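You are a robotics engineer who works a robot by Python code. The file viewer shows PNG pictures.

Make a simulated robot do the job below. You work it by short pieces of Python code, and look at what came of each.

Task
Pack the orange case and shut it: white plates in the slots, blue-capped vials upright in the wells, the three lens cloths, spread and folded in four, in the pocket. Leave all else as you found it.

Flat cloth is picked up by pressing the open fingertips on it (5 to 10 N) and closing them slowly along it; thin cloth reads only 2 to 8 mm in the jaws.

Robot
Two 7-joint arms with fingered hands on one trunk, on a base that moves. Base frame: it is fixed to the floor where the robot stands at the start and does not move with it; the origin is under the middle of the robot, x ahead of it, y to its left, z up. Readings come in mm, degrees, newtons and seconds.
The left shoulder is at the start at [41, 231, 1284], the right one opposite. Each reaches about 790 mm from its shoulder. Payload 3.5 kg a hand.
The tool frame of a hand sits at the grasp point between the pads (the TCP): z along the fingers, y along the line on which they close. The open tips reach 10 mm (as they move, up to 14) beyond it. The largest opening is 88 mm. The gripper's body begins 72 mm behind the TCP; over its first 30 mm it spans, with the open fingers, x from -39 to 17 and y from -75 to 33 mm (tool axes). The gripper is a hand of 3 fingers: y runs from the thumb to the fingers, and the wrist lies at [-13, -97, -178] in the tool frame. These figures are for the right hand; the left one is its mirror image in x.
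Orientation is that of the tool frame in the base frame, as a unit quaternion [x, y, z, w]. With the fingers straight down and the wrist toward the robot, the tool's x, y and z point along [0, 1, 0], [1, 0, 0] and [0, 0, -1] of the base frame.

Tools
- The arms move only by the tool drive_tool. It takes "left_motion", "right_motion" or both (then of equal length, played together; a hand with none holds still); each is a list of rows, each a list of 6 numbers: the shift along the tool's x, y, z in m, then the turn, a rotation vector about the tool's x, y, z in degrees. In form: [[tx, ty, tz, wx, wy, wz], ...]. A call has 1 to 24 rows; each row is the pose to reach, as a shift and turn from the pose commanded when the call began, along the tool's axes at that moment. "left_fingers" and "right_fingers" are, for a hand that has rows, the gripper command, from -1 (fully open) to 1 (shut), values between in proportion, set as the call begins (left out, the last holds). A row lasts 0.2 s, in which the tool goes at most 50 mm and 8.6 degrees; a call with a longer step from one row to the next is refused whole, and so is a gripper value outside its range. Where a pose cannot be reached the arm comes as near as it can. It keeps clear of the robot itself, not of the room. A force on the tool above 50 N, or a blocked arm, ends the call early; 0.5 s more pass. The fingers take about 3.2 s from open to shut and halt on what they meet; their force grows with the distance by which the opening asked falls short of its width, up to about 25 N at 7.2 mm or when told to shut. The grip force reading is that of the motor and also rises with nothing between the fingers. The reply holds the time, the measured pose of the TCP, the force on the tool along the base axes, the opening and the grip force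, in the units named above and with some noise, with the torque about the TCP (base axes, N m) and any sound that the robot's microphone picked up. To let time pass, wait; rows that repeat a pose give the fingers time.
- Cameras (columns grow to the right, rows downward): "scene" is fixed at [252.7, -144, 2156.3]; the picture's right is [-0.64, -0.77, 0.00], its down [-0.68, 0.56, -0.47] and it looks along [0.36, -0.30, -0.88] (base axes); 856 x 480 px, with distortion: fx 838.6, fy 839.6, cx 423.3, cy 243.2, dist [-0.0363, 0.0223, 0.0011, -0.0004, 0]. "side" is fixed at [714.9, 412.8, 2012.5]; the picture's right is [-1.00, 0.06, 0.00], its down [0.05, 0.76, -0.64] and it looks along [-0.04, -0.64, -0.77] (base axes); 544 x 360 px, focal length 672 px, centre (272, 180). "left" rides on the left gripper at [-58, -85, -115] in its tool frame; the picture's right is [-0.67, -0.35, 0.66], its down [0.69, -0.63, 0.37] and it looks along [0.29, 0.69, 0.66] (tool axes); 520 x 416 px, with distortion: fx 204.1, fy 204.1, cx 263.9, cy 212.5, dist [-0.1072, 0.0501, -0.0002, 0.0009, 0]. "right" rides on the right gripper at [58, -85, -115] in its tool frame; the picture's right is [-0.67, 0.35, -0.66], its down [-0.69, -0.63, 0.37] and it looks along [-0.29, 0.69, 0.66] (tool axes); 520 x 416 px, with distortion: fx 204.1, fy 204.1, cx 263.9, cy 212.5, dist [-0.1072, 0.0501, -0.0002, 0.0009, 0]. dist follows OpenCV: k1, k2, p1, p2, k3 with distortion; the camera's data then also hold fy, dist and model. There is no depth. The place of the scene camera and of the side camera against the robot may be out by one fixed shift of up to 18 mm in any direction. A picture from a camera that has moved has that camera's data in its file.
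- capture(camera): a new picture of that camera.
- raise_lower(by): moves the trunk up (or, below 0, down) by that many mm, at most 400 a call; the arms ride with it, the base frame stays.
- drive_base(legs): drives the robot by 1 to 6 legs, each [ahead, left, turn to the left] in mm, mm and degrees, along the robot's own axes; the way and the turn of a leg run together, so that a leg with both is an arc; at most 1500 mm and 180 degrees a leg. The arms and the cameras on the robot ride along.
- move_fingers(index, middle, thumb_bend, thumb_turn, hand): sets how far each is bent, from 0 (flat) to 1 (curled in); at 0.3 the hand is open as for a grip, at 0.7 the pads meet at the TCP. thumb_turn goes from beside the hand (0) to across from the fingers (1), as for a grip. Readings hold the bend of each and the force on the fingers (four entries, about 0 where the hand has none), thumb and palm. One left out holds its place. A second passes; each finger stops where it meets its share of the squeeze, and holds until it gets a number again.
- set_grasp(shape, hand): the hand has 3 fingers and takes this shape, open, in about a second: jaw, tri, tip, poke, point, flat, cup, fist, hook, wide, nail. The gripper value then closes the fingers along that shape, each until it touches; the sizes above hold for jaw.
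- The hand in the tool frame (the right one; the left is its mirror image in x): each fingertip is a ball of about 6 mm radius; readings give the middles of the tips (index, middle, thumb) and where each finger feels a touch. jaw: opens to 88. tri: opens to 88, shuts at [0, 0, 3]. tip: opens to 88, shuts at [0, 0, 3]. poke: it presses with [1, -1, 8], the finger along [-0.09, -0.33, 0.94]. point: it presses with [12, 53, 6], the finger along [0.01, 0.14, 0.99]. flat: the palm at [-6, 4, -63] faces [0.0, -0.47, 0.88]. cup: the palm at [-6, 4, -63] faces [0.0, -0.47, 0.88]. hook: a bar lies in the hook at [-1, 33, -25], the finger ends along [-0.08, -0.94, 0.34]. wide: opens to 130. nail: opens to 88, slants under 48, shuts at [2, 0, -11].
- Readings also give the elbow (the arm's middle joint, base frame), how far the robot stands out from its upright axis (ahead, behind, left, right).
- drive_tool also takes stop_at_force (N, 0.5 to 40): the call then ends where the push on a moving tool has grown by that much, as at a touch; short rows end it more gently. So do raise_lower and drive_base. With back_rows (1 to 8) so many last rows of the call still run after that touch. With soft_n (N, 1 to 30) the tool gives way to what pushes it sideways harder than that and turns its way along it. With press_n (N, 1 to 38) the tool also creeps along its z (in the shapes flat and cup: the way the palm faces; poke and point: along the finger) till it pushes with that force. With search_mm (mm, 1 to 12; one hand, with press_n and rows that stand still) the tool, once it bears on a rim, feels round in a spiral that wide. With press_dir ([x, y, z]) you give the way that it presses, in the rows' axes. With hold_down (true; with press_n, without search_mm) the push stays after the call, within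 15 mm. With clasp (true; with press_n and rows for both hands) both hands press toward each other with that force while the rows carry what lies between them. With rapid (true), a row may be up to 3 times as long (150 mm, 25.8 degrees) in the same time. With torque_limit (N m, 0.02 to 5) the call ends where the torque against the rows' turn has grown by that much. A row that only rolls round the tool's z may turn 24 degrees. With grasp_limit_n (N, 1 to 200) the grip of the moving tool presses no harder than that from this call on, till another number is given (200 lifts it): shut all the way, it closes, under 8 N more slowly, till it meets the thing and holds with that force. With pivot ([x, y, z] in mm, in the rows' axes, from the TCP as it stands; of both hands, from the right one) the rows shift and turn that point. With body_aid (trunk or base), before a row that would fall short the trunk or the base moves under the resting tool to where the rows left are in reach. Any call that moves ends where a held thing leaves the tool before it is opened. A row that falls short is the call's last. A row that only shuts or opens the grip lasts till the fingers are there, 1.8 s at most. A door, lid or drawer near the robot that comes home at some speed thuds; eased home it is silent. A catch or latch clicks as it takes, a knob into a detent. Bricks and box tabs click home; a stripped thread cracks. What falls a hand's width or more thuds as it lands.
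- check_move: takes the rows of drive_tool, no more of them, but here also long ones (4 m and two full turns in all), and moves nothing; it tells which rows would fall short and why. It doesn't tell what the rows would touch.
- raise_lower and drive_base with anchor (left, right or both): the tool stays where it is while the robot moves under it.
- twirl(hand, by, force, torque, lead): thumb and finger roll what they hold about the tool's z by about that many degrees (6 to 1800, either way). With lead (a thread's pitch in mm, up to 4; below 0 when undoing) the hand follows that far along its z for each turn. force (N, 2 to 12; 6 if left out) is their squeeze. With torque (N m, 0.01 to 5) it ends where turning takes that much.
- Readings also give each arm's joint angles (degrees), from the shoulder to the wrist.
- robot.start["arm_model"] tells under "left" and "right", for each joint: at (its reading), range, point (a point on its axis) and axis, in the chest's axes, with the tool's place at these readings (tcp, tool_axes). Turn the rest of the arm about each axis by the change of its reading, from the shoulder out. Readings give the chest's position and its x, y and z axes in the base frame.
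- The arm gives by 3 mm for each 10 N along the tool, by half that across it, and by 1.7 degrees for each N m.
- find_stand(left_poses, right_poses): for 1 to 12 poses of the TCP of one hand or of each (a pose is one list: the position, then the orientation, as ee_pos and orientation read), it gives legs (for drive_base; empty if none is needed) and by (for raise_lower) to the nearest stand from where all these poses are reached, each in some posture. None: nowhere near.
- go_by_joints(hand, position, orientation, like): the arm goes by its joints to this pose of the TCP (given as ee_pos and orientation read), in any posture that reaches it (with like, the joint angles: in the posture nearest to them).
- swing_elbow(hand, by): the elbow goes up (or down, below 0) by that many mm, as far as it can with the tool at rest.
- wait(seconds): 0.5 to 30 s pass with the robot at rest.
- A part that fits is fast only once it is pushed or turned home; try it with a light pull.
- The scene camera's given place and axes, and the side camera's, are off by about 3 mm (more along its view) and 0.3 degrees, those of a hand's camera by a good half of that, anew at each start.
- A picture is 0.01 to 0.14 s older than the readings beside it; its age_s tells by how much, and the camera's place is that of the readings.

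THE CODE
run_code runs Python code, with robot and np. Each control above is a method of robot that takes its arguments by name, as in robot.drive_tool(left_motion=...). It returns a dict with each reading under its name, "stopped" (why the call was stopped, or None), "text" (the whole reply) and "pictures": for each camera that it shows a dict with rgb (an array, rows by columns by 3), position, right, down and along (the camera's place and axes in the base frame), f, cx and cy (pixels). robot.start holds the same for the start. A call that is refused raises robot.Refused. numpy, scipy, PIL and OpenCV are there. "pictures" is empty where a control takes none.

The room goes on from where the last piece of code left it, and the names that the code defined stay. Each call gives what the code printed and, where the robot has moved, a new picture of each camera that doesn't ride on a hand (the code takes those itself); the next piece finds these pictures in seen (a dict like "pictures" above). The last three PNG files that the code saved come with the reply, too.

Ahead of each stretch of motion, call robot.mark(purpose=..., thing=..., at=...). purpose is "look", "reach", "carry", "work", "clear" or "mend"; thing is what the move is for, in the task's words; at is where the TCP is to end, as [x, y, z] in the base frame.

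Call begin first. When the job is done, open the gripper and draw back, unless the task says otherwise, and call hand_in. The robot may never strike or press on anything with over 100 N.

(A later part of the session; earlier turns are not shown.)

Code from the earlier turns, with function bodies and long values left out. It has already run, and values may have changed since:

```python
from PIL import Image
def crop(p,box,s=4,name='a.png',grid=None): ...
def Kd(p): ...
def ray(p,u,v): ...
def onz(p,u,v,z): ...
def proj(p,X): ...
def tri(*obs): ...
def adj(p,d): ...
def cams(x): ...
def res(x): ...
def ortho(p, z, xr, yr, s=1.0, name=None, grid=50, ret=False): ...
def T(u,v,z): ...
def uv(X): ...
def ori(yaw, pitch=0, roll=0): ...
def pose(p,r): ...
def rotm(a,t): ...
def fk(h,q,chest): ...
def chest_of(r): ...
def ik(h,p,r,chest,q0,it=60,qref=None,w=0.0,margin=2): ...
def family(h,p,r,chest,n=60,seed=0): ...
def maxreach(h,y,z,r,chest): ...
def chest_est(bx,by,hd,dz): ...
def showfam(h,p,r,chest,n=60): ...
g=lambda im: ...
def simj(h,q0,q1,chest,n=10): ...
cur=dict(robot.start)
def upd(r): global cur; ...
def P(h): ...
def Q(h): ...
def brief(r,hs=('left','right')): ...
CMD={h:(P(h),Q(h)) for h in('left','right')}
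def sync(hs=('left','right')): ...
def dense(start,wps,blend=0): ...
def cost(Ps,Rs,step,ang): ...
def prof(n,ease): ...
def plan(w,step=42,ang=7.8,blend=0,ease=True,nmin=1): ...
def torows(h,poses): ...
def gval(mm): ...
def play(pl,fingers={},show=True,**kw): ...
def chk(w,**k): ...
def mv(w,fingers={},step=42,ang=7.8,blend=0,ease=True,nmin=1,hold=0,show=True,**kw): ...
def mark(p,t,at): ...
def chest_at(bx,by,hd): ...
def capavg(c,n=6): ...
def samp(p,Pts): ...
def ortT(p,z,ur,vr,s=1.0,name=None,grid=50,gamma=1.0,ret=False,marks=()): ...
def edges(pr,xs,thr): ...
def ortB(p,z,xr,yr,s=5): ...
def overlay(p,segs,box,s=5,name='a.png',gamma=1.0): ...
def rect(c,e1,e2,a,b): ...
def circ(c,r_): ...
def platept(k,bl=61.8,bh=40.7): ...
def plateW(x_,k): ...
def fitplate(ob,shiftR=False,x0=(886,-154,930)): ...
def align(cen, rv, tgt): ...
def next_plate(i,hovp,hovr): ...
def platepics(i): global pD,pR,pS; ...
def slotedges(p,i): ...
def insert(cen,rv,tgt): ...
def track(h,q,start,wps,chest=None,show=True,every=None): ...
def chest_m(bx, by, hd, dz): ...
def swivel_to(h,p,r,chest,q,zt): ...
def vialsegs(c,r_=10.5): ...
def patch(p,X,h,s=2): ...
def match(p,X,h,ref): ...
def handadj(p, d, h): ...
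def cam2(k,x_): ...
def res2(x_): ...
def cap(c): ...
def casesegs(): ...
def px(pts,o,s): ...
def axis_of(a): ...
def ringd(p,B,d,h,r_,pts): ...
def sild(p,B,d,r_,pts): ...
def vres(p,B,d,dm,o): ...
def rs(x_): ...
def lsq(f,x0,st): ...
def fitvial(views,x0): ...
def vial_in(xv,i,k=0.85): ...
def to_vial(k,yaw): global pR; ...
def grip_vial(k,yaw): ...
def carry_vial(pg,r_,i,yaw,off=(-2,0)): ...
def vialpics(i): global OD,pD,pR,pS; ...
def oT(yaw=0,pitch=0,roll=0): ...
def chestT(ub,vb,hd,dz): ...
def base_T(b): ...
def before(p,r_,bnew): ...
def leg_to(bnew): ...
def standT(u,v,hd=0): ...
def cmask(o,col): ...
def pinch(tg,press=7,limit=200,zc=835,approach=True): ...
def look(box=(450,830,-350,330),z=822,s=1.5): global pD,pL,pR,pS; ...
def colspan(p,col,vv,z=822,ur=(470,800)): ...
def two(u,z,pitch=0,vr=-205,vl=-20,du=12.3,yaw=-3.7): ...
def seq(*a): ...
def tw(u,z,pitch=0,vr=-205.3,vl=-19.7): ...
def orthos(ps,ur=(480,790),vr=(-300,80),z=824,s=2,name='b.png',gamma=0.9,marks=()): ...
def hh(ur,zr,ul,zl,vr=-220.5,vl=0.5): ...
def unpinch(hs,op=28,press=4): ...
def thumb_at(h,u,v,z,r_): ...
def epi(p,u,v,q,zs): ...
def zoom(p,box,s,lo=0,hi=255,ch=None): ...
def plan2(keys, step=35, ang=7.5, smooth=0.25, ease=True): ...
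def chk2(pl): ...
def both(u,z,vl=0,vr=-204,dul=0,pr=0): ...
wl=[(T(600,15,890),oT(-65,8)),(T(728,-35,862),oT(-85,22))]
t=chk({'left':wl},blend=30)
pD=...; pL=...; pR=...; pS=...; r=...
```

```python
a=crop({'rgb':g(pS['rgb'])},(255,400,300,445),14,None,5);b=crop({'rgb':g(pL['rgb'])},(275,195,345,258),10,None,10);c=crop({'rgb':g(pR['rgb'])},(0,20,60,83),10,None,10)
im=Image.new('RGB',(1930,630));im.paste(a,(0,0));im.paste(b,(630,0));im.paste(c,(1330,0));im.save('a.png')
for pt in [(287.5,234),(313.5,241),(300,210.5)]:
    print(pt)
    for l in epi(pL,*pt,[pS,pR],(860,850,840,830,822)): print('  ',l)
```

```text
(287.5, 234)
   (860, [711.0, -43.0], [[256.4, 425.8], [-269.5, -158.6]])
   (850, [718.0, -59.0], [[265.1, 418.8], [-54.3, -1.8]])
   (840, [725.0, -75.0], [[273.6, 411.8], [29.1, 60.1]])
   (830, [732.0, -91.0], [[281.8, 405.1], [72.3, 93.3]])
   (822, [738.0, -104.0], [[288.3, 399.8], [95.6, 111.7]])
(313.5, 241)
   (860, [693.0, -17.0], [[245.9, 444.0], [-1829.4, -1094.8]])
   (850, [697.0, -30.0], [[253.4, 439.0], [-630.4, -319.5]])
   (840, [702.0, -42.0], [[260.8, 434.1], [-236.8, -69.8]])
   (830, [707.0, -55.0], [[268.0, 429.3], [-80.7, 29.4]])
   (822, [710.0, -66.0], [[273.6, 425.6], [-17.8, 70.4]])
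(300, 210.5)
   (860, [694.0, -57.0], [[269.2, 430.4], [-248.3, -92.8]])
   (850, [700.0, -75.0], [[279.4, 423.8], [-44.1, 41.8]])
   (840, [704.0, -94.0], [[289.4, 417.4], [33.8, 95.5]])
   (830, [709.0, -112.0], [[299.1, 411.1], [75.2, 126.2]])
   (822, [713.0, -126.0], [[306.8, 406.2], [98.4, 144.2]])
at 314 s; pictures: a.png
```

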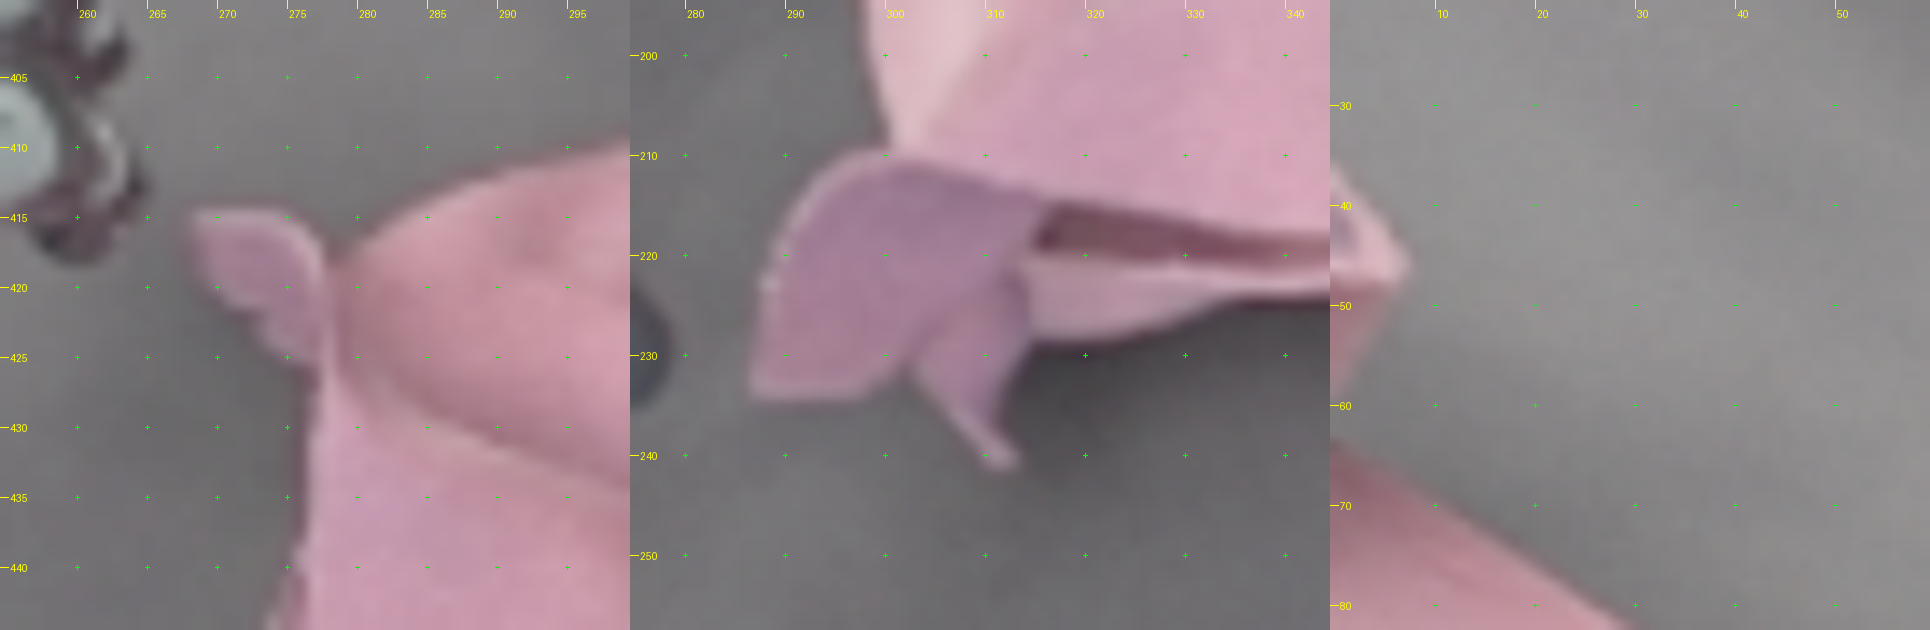

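```python
rf=oT(-78,8)
mark('mend','pink lens cloth',T(711,-68,848))
wl=[(T(713,-62,872),rf),(T(711,-68,848),rf)]
t=chk({'left':wl},blend=10);print(t)
if 'every row' in t:
    r=mv({'left':wl},blend=12,step=18,show=False)
    pL=capavg('left',3);a=zoom({'rgb':g(pL['rgb'])},(220,190,370,320),5)
    r=play({'left':[CMD['left']]*6},{'left':1.0},show=False);print(r['left_fingertips'])
    mark('mend','pink lens cloth',T(625,-28,858))
    r=mv({'left':[(T(690,-55,872),rf),(T(625,-28,858),oT(-72,8))]},blend=20,step=25)
    pL=capavg('left',3);b=zoom({'rgb':g(pL['rgb'])},(220,150,390,320),4)
    im=Image.new('RGB',(1450,680));im.paste(a,(0,0));im.paste(b,(760,0));im.save('a.png')
    pS=capavg('scene',3);pD=capavg('side',3);orthos([pS,pD],(500,760),(-310,20),824,2.5)
```

```text
every row is in reach
[[-6.8, 0.1, 3.5], [9.9, 2.7, 6.0], [2.4, 2.4, 2.1]]
t=319.1 stopped=None
 left [608.5, -135.9, 858.5] uv=[622.9 -28.2 858.5] yaw,roll,pitch=[-82.   -0.3   8.1] F=[5.7, 0.5, 0.2] gap=0.0 gf=24.8 ff=[0.1, 0.0, 0.0, 0.0, 0.1, 0.1]
    q=[75.2, 36.5, -77.8, 96.3, 79.9, -40.6, 16.9] elbow_uv=[ 499.  356. 1081.]
  * left joints allow a turn about the tool's z of: [230.0, -120.0]
at 319 s; pictures: scene, side, a.png, b.png
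```

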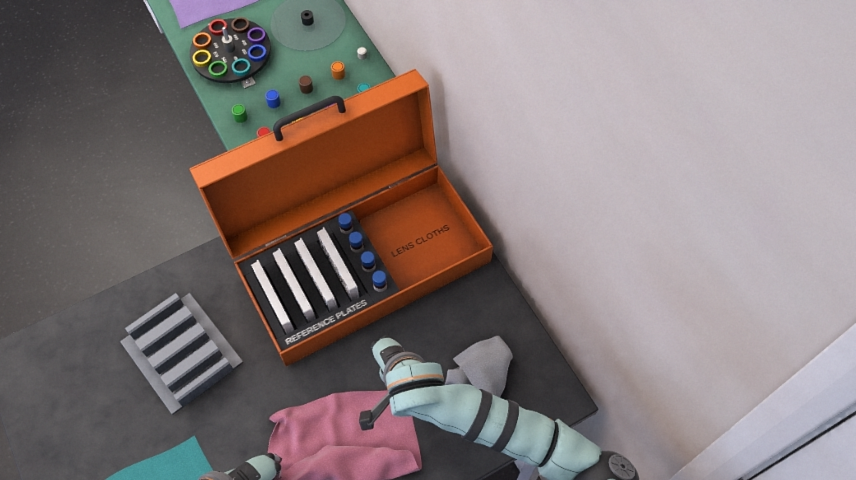

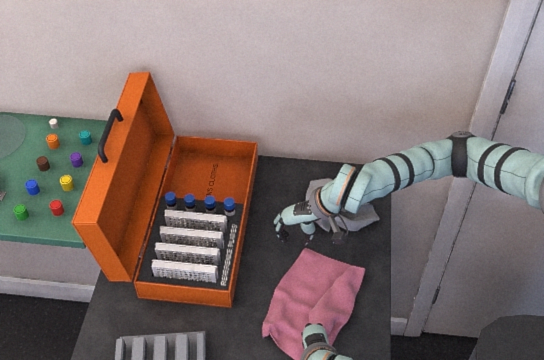

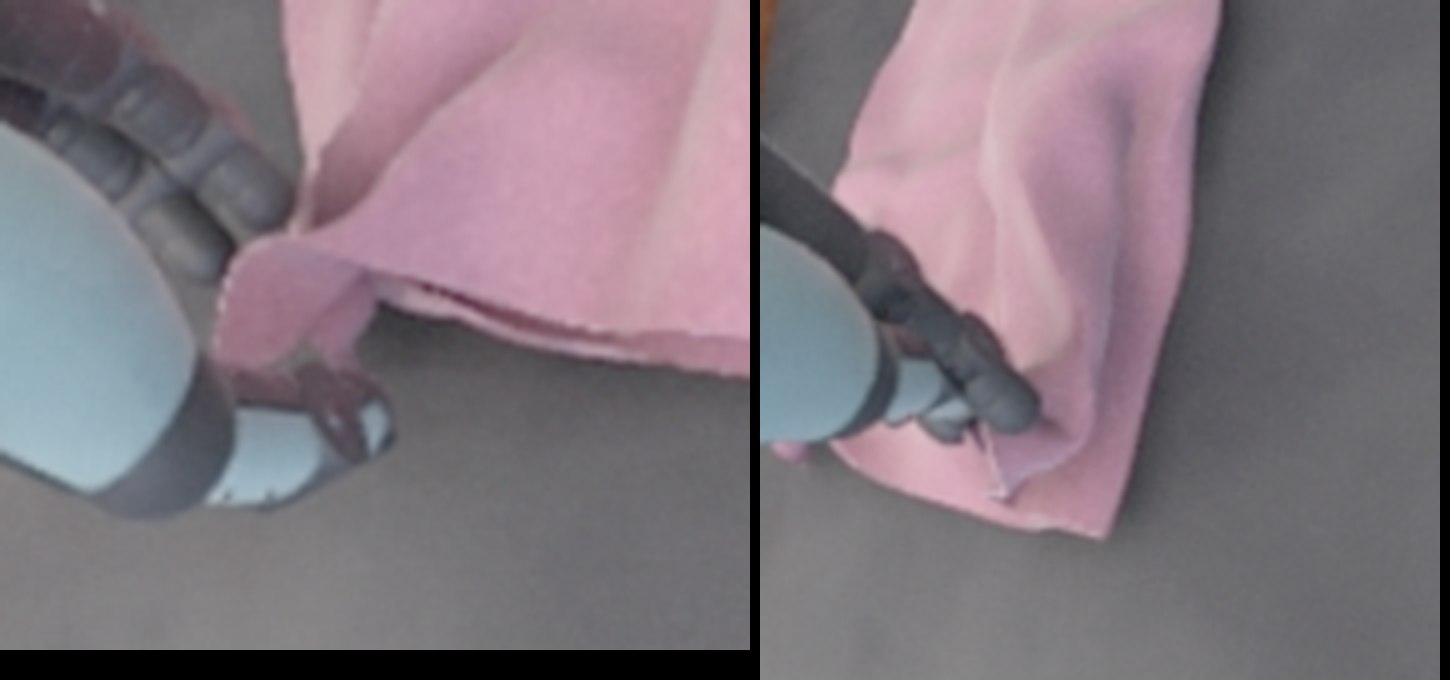

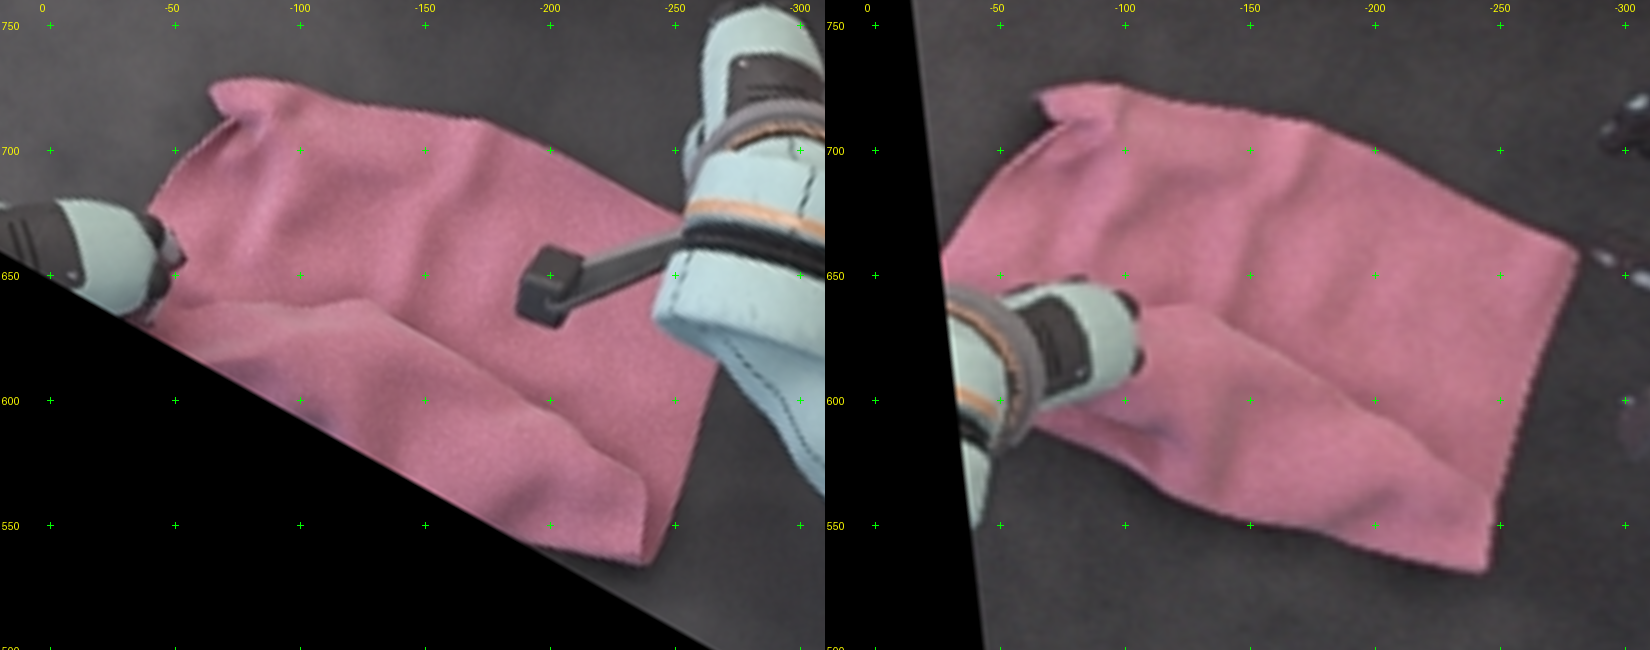

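```python
p0,r0=CMD['left']
r=play({'left':[(p0,r0)]*4+[(p0+[0,0,4],r0),(p0+[0,0,14],r0),(p0+[0,0,24],r0)]},{'left':gval(40)})
pL=capavg('left',3);zoom({'rgb':g(pL['rgb'])},(190,150,390,330),5).save('a.png')
```

```text
t=321.6 stopped=None
 left [608.2, -135.7, 882.4] uv=[622.5 -28.  882.4] yaw,roll,pitch=[-82.   -0.1   8. ] F=[4.5, -1.6, -1.7] gap=40.0 gf=0.0 ff=[0.0, 0.0, 0.0, 0.0, 0.0, 0.1]
    q=[77.6, 37.9, -77.0, 98.5, 81.9, -42.6, 18.7] elbow_uv=[ 501.  360. 1096.]
  * left joints allow a turn about the tool's z of: [240.0, -100.0]
at 322 s; pictures: scene, side, a.png
```

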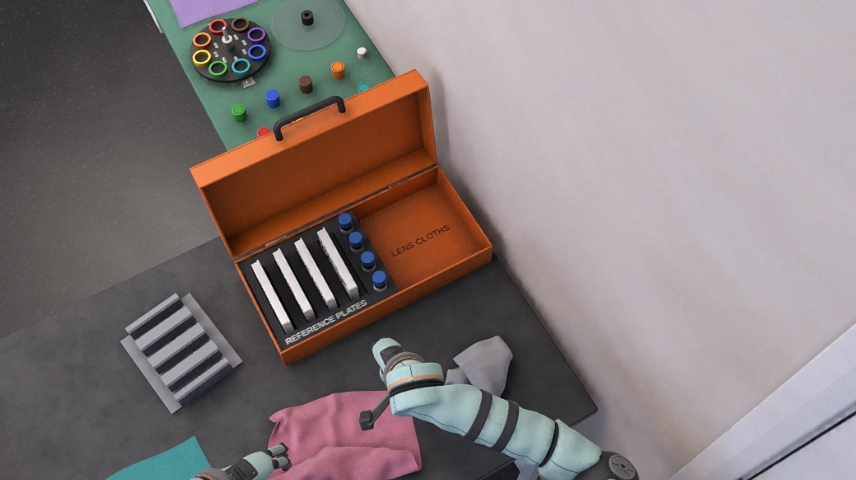

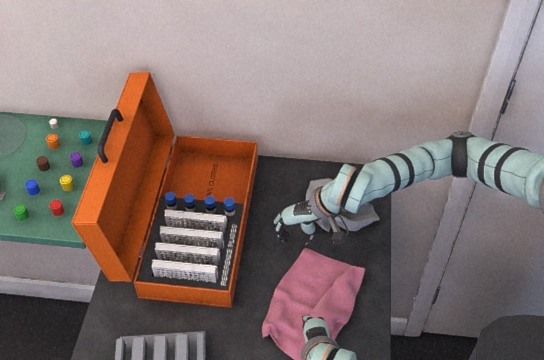

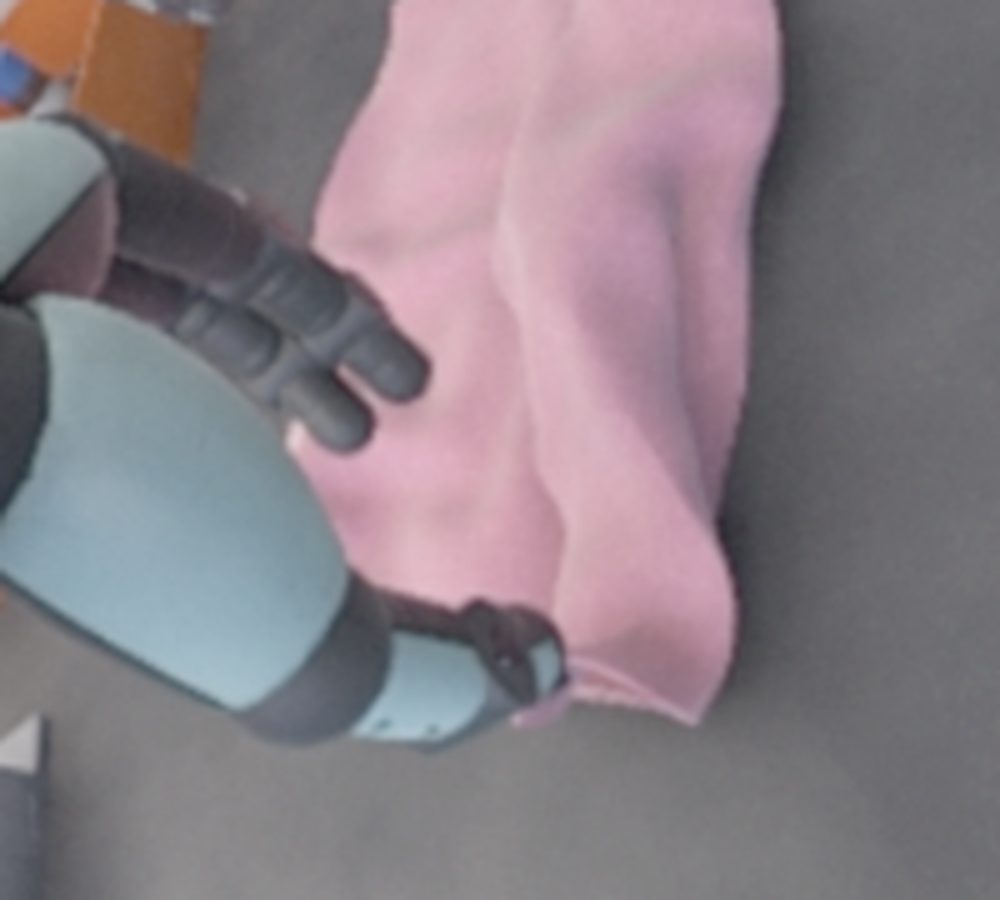

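```python
rR=oT(-22)
mark('mend','pink lens cloth',T(645,-254,850))
keys=[{'left':(T(690,-25,885),oT(-78,14)),'right':(T(660,-258,875),oT(-15))},{'left':(T(726,-36,858),oT(-84,24)),'right':(T(645,-254,852),rR)}]
pl=plan2(keys,step=30);t=chk2(pl);print(t)
if 'every row' in t:
    r=play(pl,{'left':gval(27)})
    pL=capavg('left',6);pS=capavg('scene',4);pD=capavg('side',4);pR=capavg('right',4)
    a=crop({'rgb':g(pS['rgb'])},(255,395,305,445),13,None,5);b=crop({'rgb':g(pL['rgb'])},(265,190,345,255),10,None,10)
    im=Image.new('RGB',(1450,650));im.paste(a,(0,0));im.paste(b,(650,0));im.save('a.png')
    orthos([pL,pR],(580,760),(-310,-20),823,3,marks=[(645,-254)])
```

```text
every row is in reach sep [236, 233, 232, 232, 232]
t=323.1 stopped=None
 left [706.8, -161.6, 858.0] uv=[724.1 -36.4 858. ] yaw,roll,pitch=[-94.2  -0.3  24.2] F=[4.0, -1.7, -0.4] gap=28.0 gf=0.2 ff=[0.0, 0.1, 0.0, 0.1, 0.1, 0.1]
    q=[66.7, 21.1, -54.1, 55.7, 128.2, -54.6, -53.4] elbow_uv=[ 489.  295. 1024.]
 right [590.3, -362.2, 852.2] uv=[ 644.2 -254.2  852.2] yaw,roll,pitch=[-31.8   0.4   0.1] F=[-0.2, 1.4, 0.3] gap=28.0 gf=0.0 ff=[0.0, 0.0, 0.1, 0.0, 0.1, 0.0]
    q=[28.5, 49.4, -25.4, 117.1, 57.0, -109.4, 99.3] elbow_uv=[ 336. -417.  971.]
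  * left joints allow a turn about the tool's z of: [30.0, -20.0]
  * right joints allow a turn about the tool's z of: [40.0, -310.0]
at 323 s; pictures: scene, side, a.png, b.png
```

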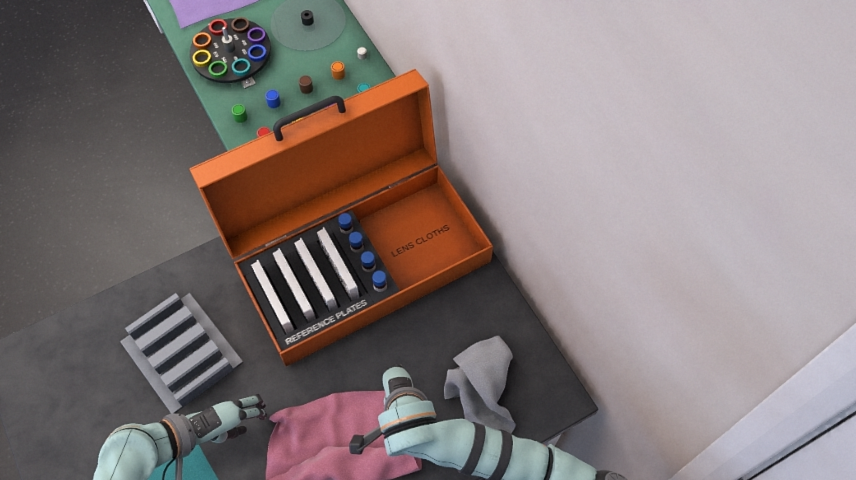

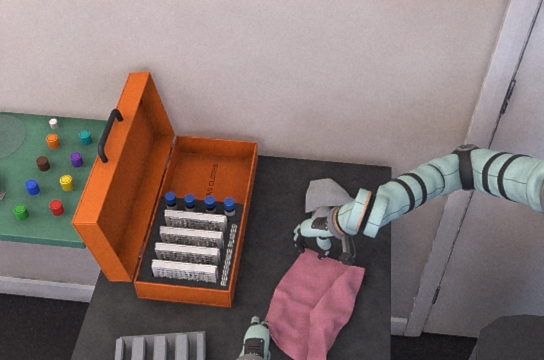

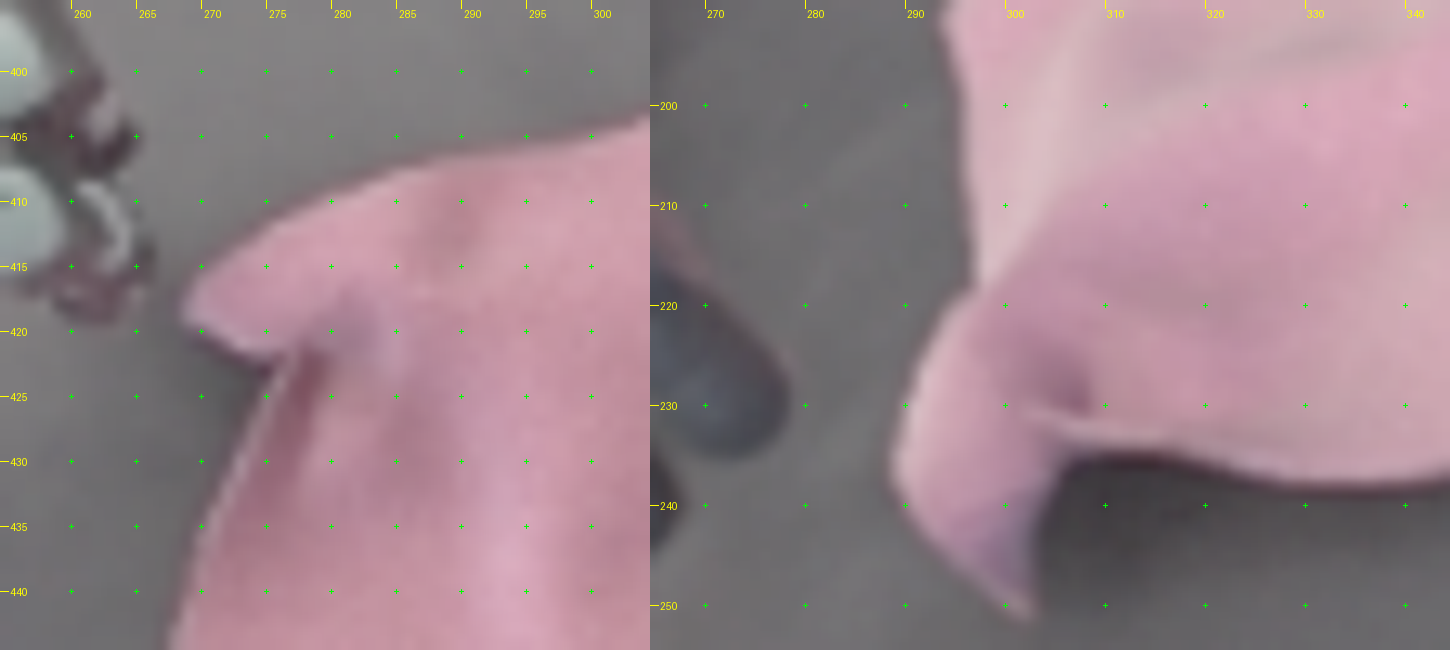

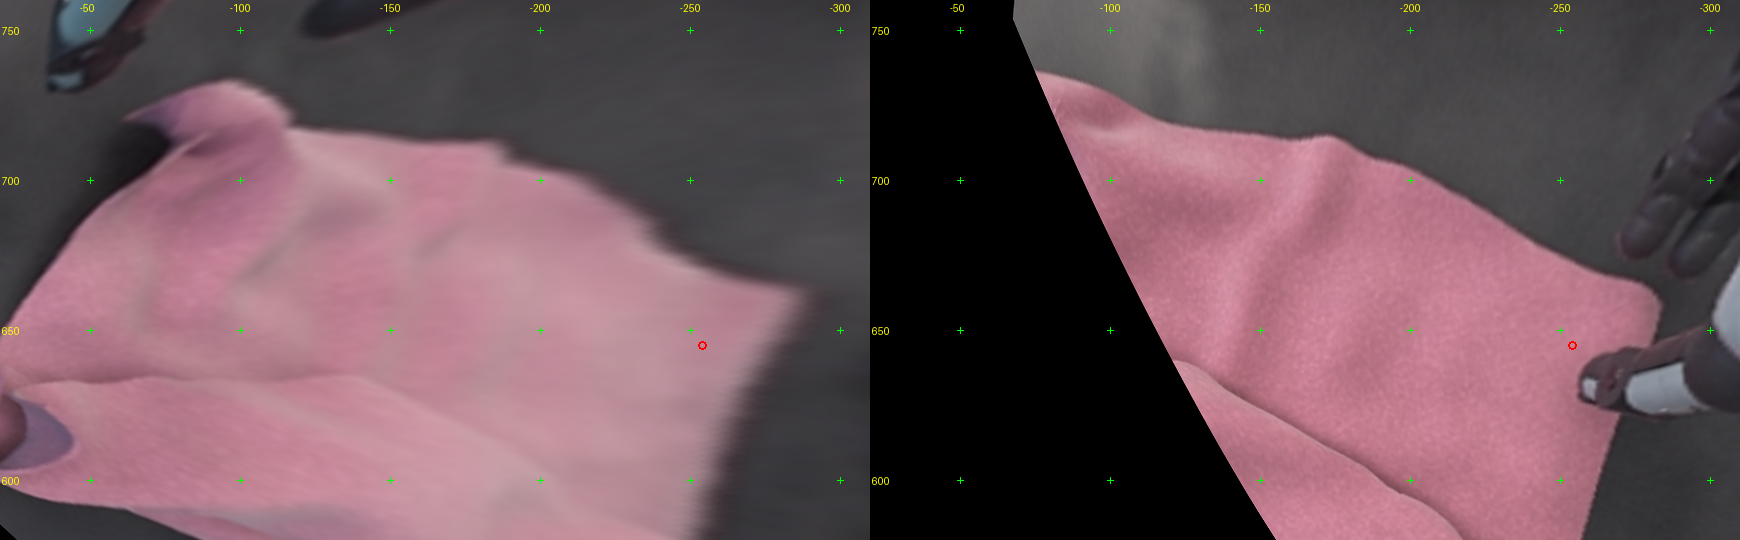

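```python
rk=oT(-72,10);rpin=oT(55)
tk=T(719,-66,834)
keys=[{'left':(T(722,-52,858),rk),'right':(T(640,-180,885),oT(20))},{'left':(T(720,-63,850),rk),'right':(T(642,-88,872),rpin)},{'left':(tk,rk),'right':(T(642,-86,836),rpin)}]
for h in ('left','right'): track(h,cur[h+'_joint angles'],CMD[h],[k[h] for k in keys])
pl=plan2(keys,step=30);t=chk2(pl);print(t)
print([uv(T(642,-86,836)+rpin.apply(a)) for a in cur['right_fingertips']],[uv(tk+rk.apply(a)) for a in cur['left_fingertips']])
track('left',cur['left_joint angles'],CMD['left'],[(tk,rk),(T(765,-55,842),oT(-58,10))])
```

```text
[722. -52. 858.] q [ 78.  23. -74.  63. 108. -41. -18.] err 0.3 el [ 512.  286. 1075.] wr [ 695.   72. 1016.]
[720. -63. 850.] q [ 78.  21. -74.  61. 107. -41. -19.] err 0.3 el [ 512.  275. 1070.] wr [ 693.   61. 1008.]
[719. -66. 834.] q [ 77.  19. -74.  59. 107. -40. -21.] err 0.0 el [ 508.  268. 1060.] wr [692.  58. 992.]
min elbow v 268.1
[ 640. -180.  885.] q [ 34.  54. -28. 118.  69. -87.  57.] err 0.3 el [ 358. -426.  999.] wr [ 553. -225. 1063.]
[642. -88. 872.] q [ 44.  45. -35. 107.  84. -80.  20.] err 0.1 el [ 405. -380.  991.] wr [ 597. -174. 1050.]
[642. -86. 836.] q [ 40.  42. -36. 104.  79. -77.  15.] err 0.0 el [ 394. -372.  972.] wr [ 597. -172. 1014.]
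min elbow v -426.7
every row is in reach sep [223, 209, 195, 181, 168, 155, 139, 122, 107, 94, 85, 80, 79]
[array([648.1, -67.8, 833.7]), array([659.9, -75.8, 833. ]), array([ 630.4, -102.4,  834.2])] [array([720. , -85.1, 834.7]), array([733.6, -83.1, 834.7]), array([712.6, -47.1, 829.1])]
[719. -66. 834.] q [ 77.  19. -74.  59. 108. -40. -21.] err 0.1 el [ 508.  268. 1061.] wr [692.  58. 992.]
[765. -55. 842.] q [ 81.  18. -79.  52. 100. -33.  -5.] err 0.0 el [ 514.  255. 1078.] wr [ 709.   59. 1000.]
min elbow v 255.0
at 323 s; pictures: scene, side
```

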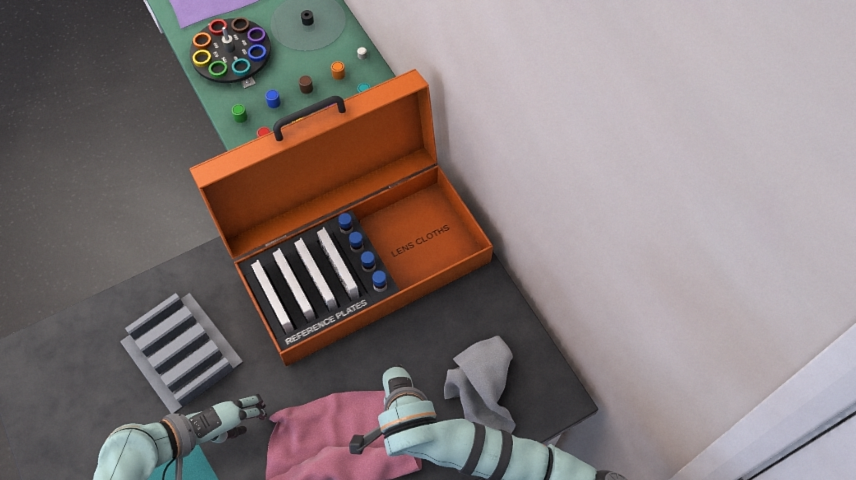

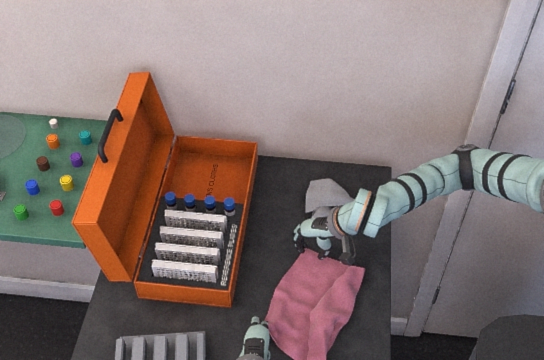

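```python
rk=oT(-80,10);tk=T(717.5,-66,834);pin=T(636,-88,837)
mark('mend','pink lens cloth',tk)
keys=[{'left':(T(720,-52,858),rk),'right':(T(638,-180,885),oT(20))},{'left':(T(718,-63,852),rk),'right':(T(636,-90,872),rpin)},{'left':(tk,rk),'right':(pin,rpin)}]
pl=plan2(keys,step=30);t=chk2(pl);print(t)
if 'every row' in t:
    r=play(pl)
    pL=capavg('left',3);a=zoom({'rgb':g(pL['rgb'])},(220,190,370,320),5)
    r=play({h:[CMD[h]]*3 for h in ('left','right')},press_n=5,show=False)
    r=play({h:[CMD[h]]*8 for h in ('left','right')},{'left':1.0},press_n=5,grasp_limit_n=10);print(r['left_fingertips'])
    pL=capavg('left',3);b=zoom({'rgb':g(pL['rgb'])},(220,190,370,320),5)
    im=Image.new('RGB',(1510,650));im.paste(a,(0,0));im.paste(b,(760,0));im.save('a.png')
```

```text
every row is in reach sep [223, 209, 195, 182, 169, 155, 140, 124, 109, 97, 89, 85, 84]
t=326.1 stopped=None
 left [694.0, -189.3, 834.4] uv=[716.3 -65.9 834.4] yaw,roll,pitch=[-90.1   0.2  10. ] F=[1.6, -0.9, -1.0] gap=28.0 gf=0.1 ff=[0.0, 0.1, 0.0, 0.0, 0.1, 0.0]
    q=[75.8, 17.5, -69.1, 54.5, 116.3, -48.1, -34.1] elbow_uv=[ 505.  261. 1055.]
 right [610.0, -197.1, 837.8] uv=[635.  -88.2 837.8] yaw,roll,pitch=[45.  -0.  -0.1] F=[-0.2, 0.8, 1.1] gap=28.0 gf=0.0 ff=[0.0, 0.0, 0.0, 0.1, 0.1, 0.0]
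    q=[39.8, 42.8, -35.9, 106.8, 79.0, -77.9, 17.4] elbow_uv=[ 389. -377.  972.]
  * left joints allow a turn about the tool's z of: [20.0, -10.0]
  * right joints allow a turn about the tool's z of: [120.0, -150.0]
t=330.6 stopped=None
 left [692.7, -189.7, 832.2] uv=[715.1 -66.5 832.2] yaw,roll,pitch=[-90.2   0.2  10. ] F=[1.1, 0.9, 3.5] gap=0.0 gf=9.6 ff=[0.0, 0.1, 0.0, 0.1, 4.0, 0.1]
    q=[75.5, 17.0, -68.9, 53.8, 116.2, -48.2, -34.5] elbow_uv=[ 505.  259. 1053.]
 right [609.9, -196.6, 830.3] uv=[634.8 -87.7 830.3] yaw,roll,pitch=[45.   0.  -0.3] F=[-2.0, 1.3, 4.2] gap=28.8 gf=0.1 ff=[0.0, 0.0, 0.0, 0.0, 0.0, 0.0]
    q=[39.3, 42.2, -36.3, 105.8, 78.2, -76.9, 16.4] elbow_uv=[ 388. -375.  969.]
  * left_mean force: [0.81, 0.87, 4.71]
  * left_touch: [None, None, [-1.1, -10.0, 11.3]]
  * right_mean force: [-1.83, 1.41, 4.85]
  * left joints allow a turn about the tool's z of: [20.0, -10.0]
  * right joints allow a turn about the tool's z of: [120.0, -140.0]
[[-5.6, 2.5, 3.6], [9.1, 2.2, 3.4], [0.9, -6.4, 2.5]]
at 331 s; pictures: scene, side, a.png
```

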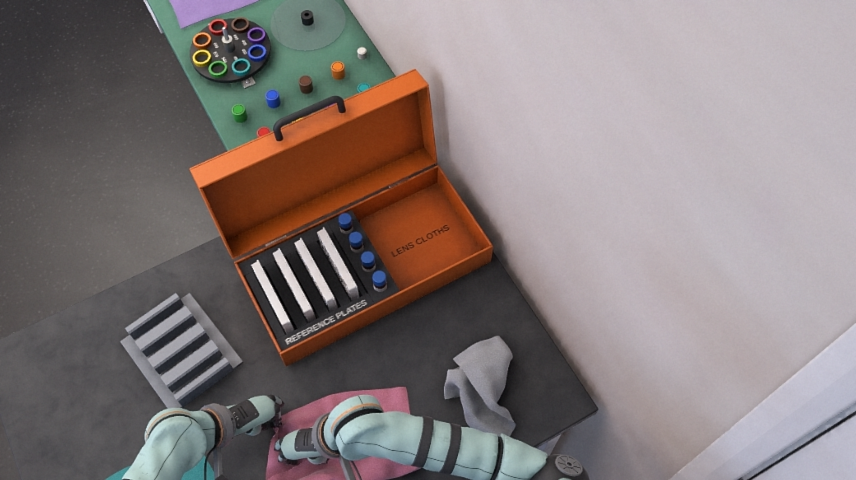

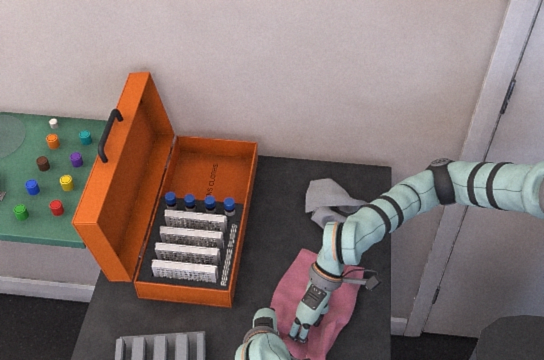

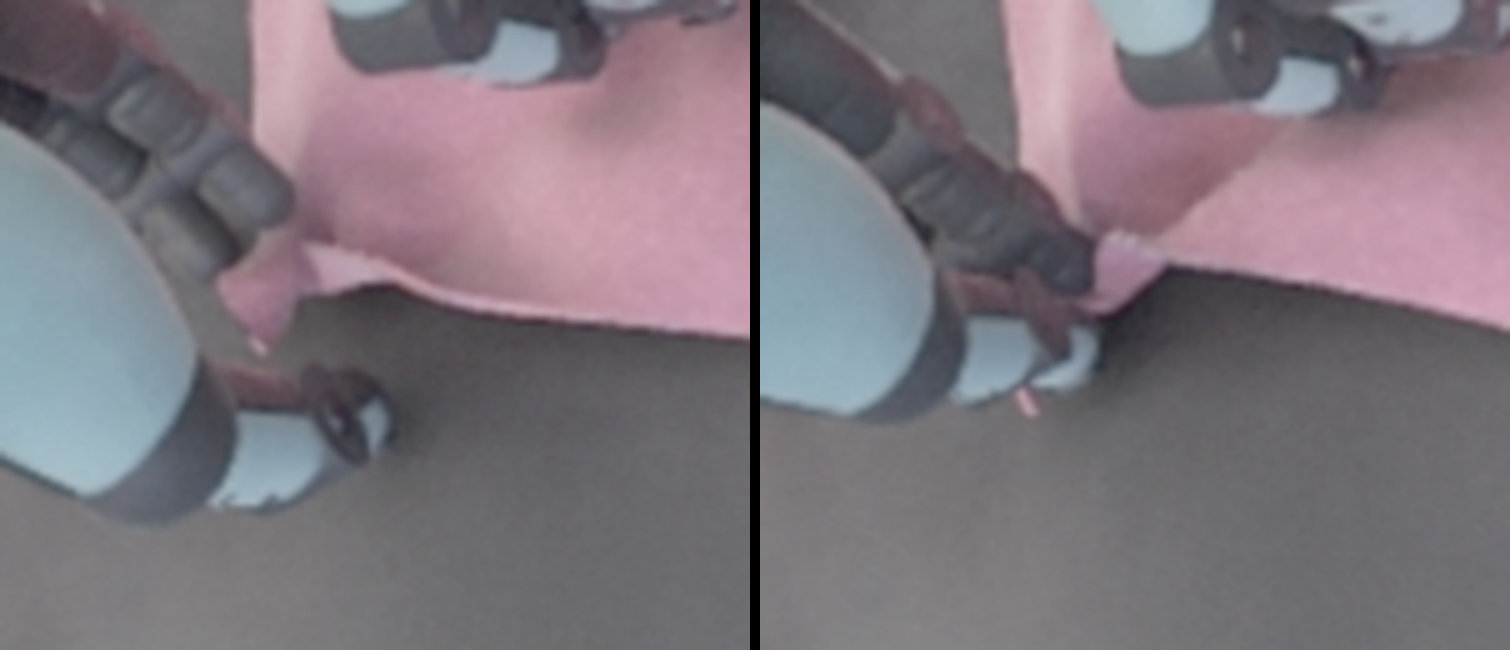

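```python
r=play({'right':[CMD['right']]*2},press_n=7,hold_down=True,show=False)
mark('mend','pink lens cloth',T(752,-58,840))
w={'left':[(T(722,-64,840),oT(-76,10)),(T(752,-58,842),oT(-62,10))]}
print(chk(w,blend=5))
r=mv(w,step=8,ang=4,blend=5,stop_at_force=6)
brief(r,['right'])
pL=capavg('left',4);pR=capavg('right',4);pS=capavg('scene',4)
im=Image.new('RGB',(1600,700));im.paste(zoom({'rgb':g(pL['rgb'])},(220,160,380,300),5),(0,0));im.paste(zoom({'rgb':g(pS['rgb'])},(230,375,330,462),8),(800,0));im.save('a.png')
```

```text
every row is in reach
t=333.6 stopped=None
 left [730.6, -187.9, 840.5] uv=[752.1 -58.2 840.5] yaw,roll,pitch=[-71.8   0.    9.9] F=[0.6, -2.3, -1.6] gap=0.0 gf=9.9 ff=[0.0, 0.0, 0.1, 0.1, 0.1, 0.1]
    q=[80.1, 19.3, -77.6, 56.1, 101.0, -34.7, -8.2] elbow_uv=[ 512.  263. 1076.]
  * right_still pressing with: 7
  * left joints allow a turn about the tool's z of: [30.0, 0.0]
t=333.6 stopped=None
 right [610.4, -196.5, 830.1] uv=[635.2 -87.5 830.1] yaw,roll,pitch=[45.  -0.1 -0.3] F=[-0.1, 1.9, 6.7] gap=27.2 gf=0.0 ff=[0.0, 0.0, 0.0, 0.1, 0.0, 0.0]
    q=[39.4, 42.2, -36.4, 105.8, 78.1, -76.9, 16.5] elbow_uv=[ 388. -375.  969.]
  * right_still pressing with: 7
  * left joints allow a turn about the tool's z of: [30.0, 0.0]
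at 334 s; pictures: scene, side, a.png
```

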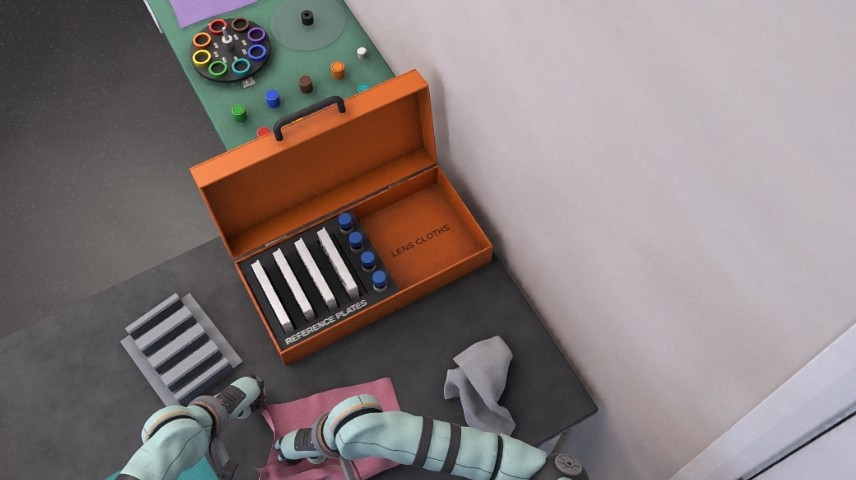

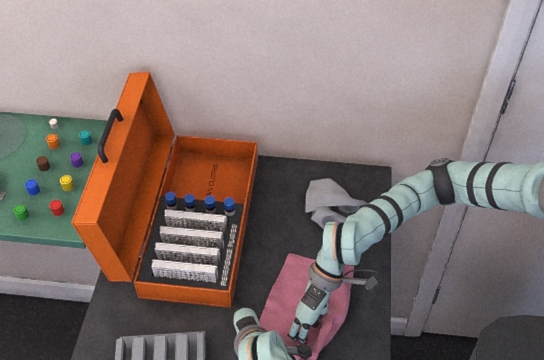

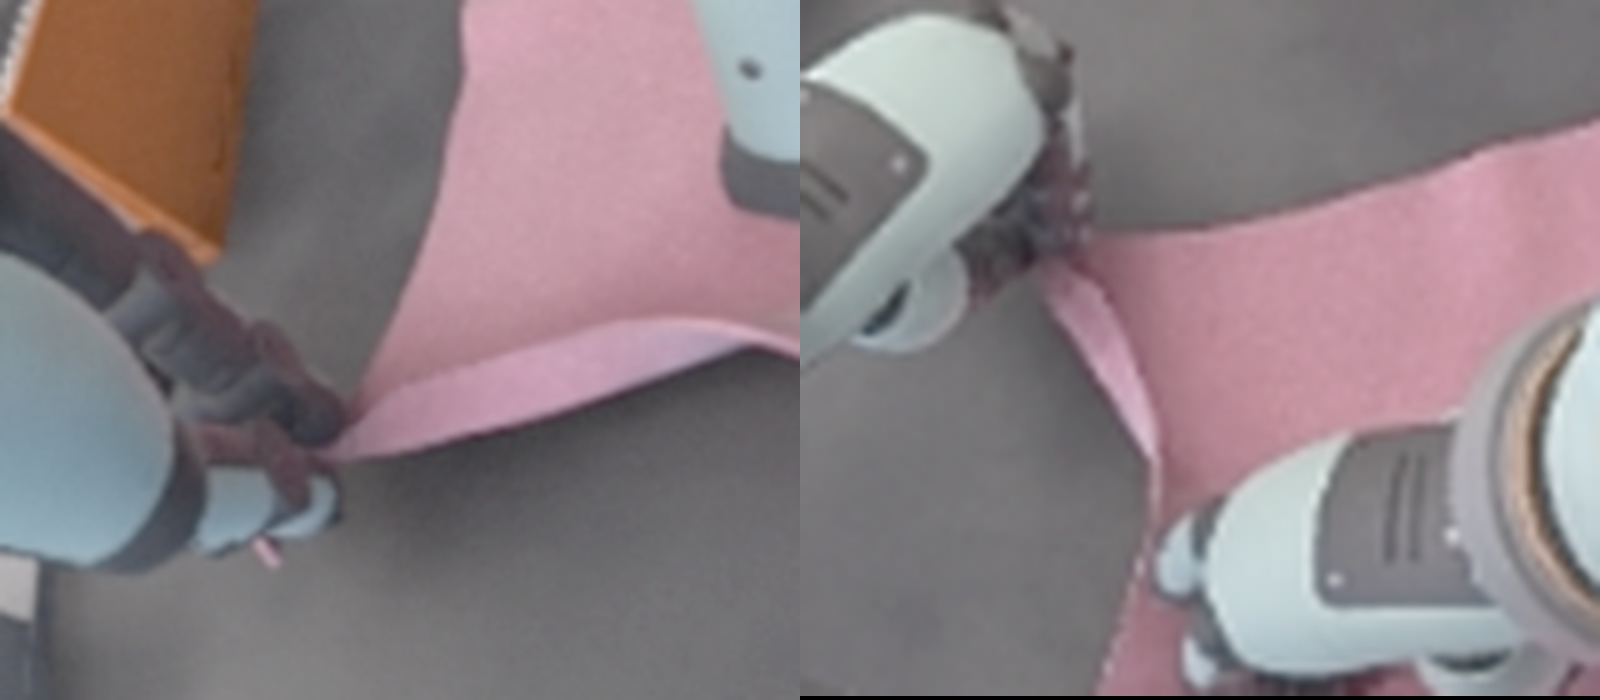

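```python
rk2=oT(-62,2)
r=mv({'left':[(T(750,-58,833),rk2)]},step=8,show=False)
r=unpinch(['left'],36,4)
sync(['left','right'])
keys=[{'left':(T(750,-56,862),rk2),'right':(T(635,-88,862),rpin)},{'left':(T(745,-45,872),oT(-45,5)),'right':(T(650,-215,880),oT(5))}]
pl=plan2(keys,step=30);t=chk2(pl);print(t)
if 'every row' in t:
    r=play(pl,{'left':gval(28)})
    look()
    zoom({'rgb':g(pL['rgb'])},(220,160,400,320),5).save('a.png')
    orthos([pL,pR,pS,pD],(520,790),(-310,10),823,2.5)
```

```text
t=338.2 stopped=None
 left [728.8, -187.0, 830.9] uv=[750.2 -57.6 830.9] yaw,roll,pitch=[-71.8   0.1   1.6] F=[1.9, -0.1, 1.6] gap=37.6 gf=0.0 ff=[0.0, 0.0, 0.0, 0.0, 3.6, 0.1]
    q=[82.9, 14.2, -78.7, 47.9, 105.1, -44.3, -6.6] elbow_uv=[ 512.  232. 1082.]
  * left_mean force: [2.27, -0.7, 1.21]
  * left_touch: [None, None, [-2.8, -30.3, 10.2]]
  * right_mean force: [0.84, 1.19, 7.1]
  * right_still pressing with: 7
  * left joints allow a turn about the tool's z of: [20.0, -10.0]
every row is in reach sep [119, 121, 127, 136, 147, 160, 175, 187, 194]
t=340.5 stopped=None
 left [726.7, -173.9, 870.0] uv=[745.9 -45.1 870. ] yaw,roll,pitch=[-55.1  -0.3   5.2] F=[3.5, -1.8, 0.3] gap=26.4 gf=0.0 ff=[0.1, 0.1, 0.0, 0.0, 0.1, 0.1]
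    q=[90.1, 24.6, -89.6, 69.6, 78.6, -38.0, 42.4] elbow_uv=[ 523.  274. 1130.]
 right [602.6, -326.2, 877.9] uv=[ 650.1 -216.6  877.9] yaw,roll,pitch=[-4.9  0.2 -0.1] F=[-1.4, 1.0, -1.9] gap=28.0 gf=0.0 ff=[0.1, 0.0, 0.1, 0.1, 0.1, 0.1]
    q=[32.2, 54.0, -25.8, 118.0, 64.9, -93.2, 70.9] elbow_uv=[ 348. -430.  995.]
  * left joints allow a turn about the tool's z of: [0.0, -90.0]
  * right joints allow a turn about the tool's z of: [50.0, -290.0]
at 341 s; pictures: scene, side, a.png, b.png
```

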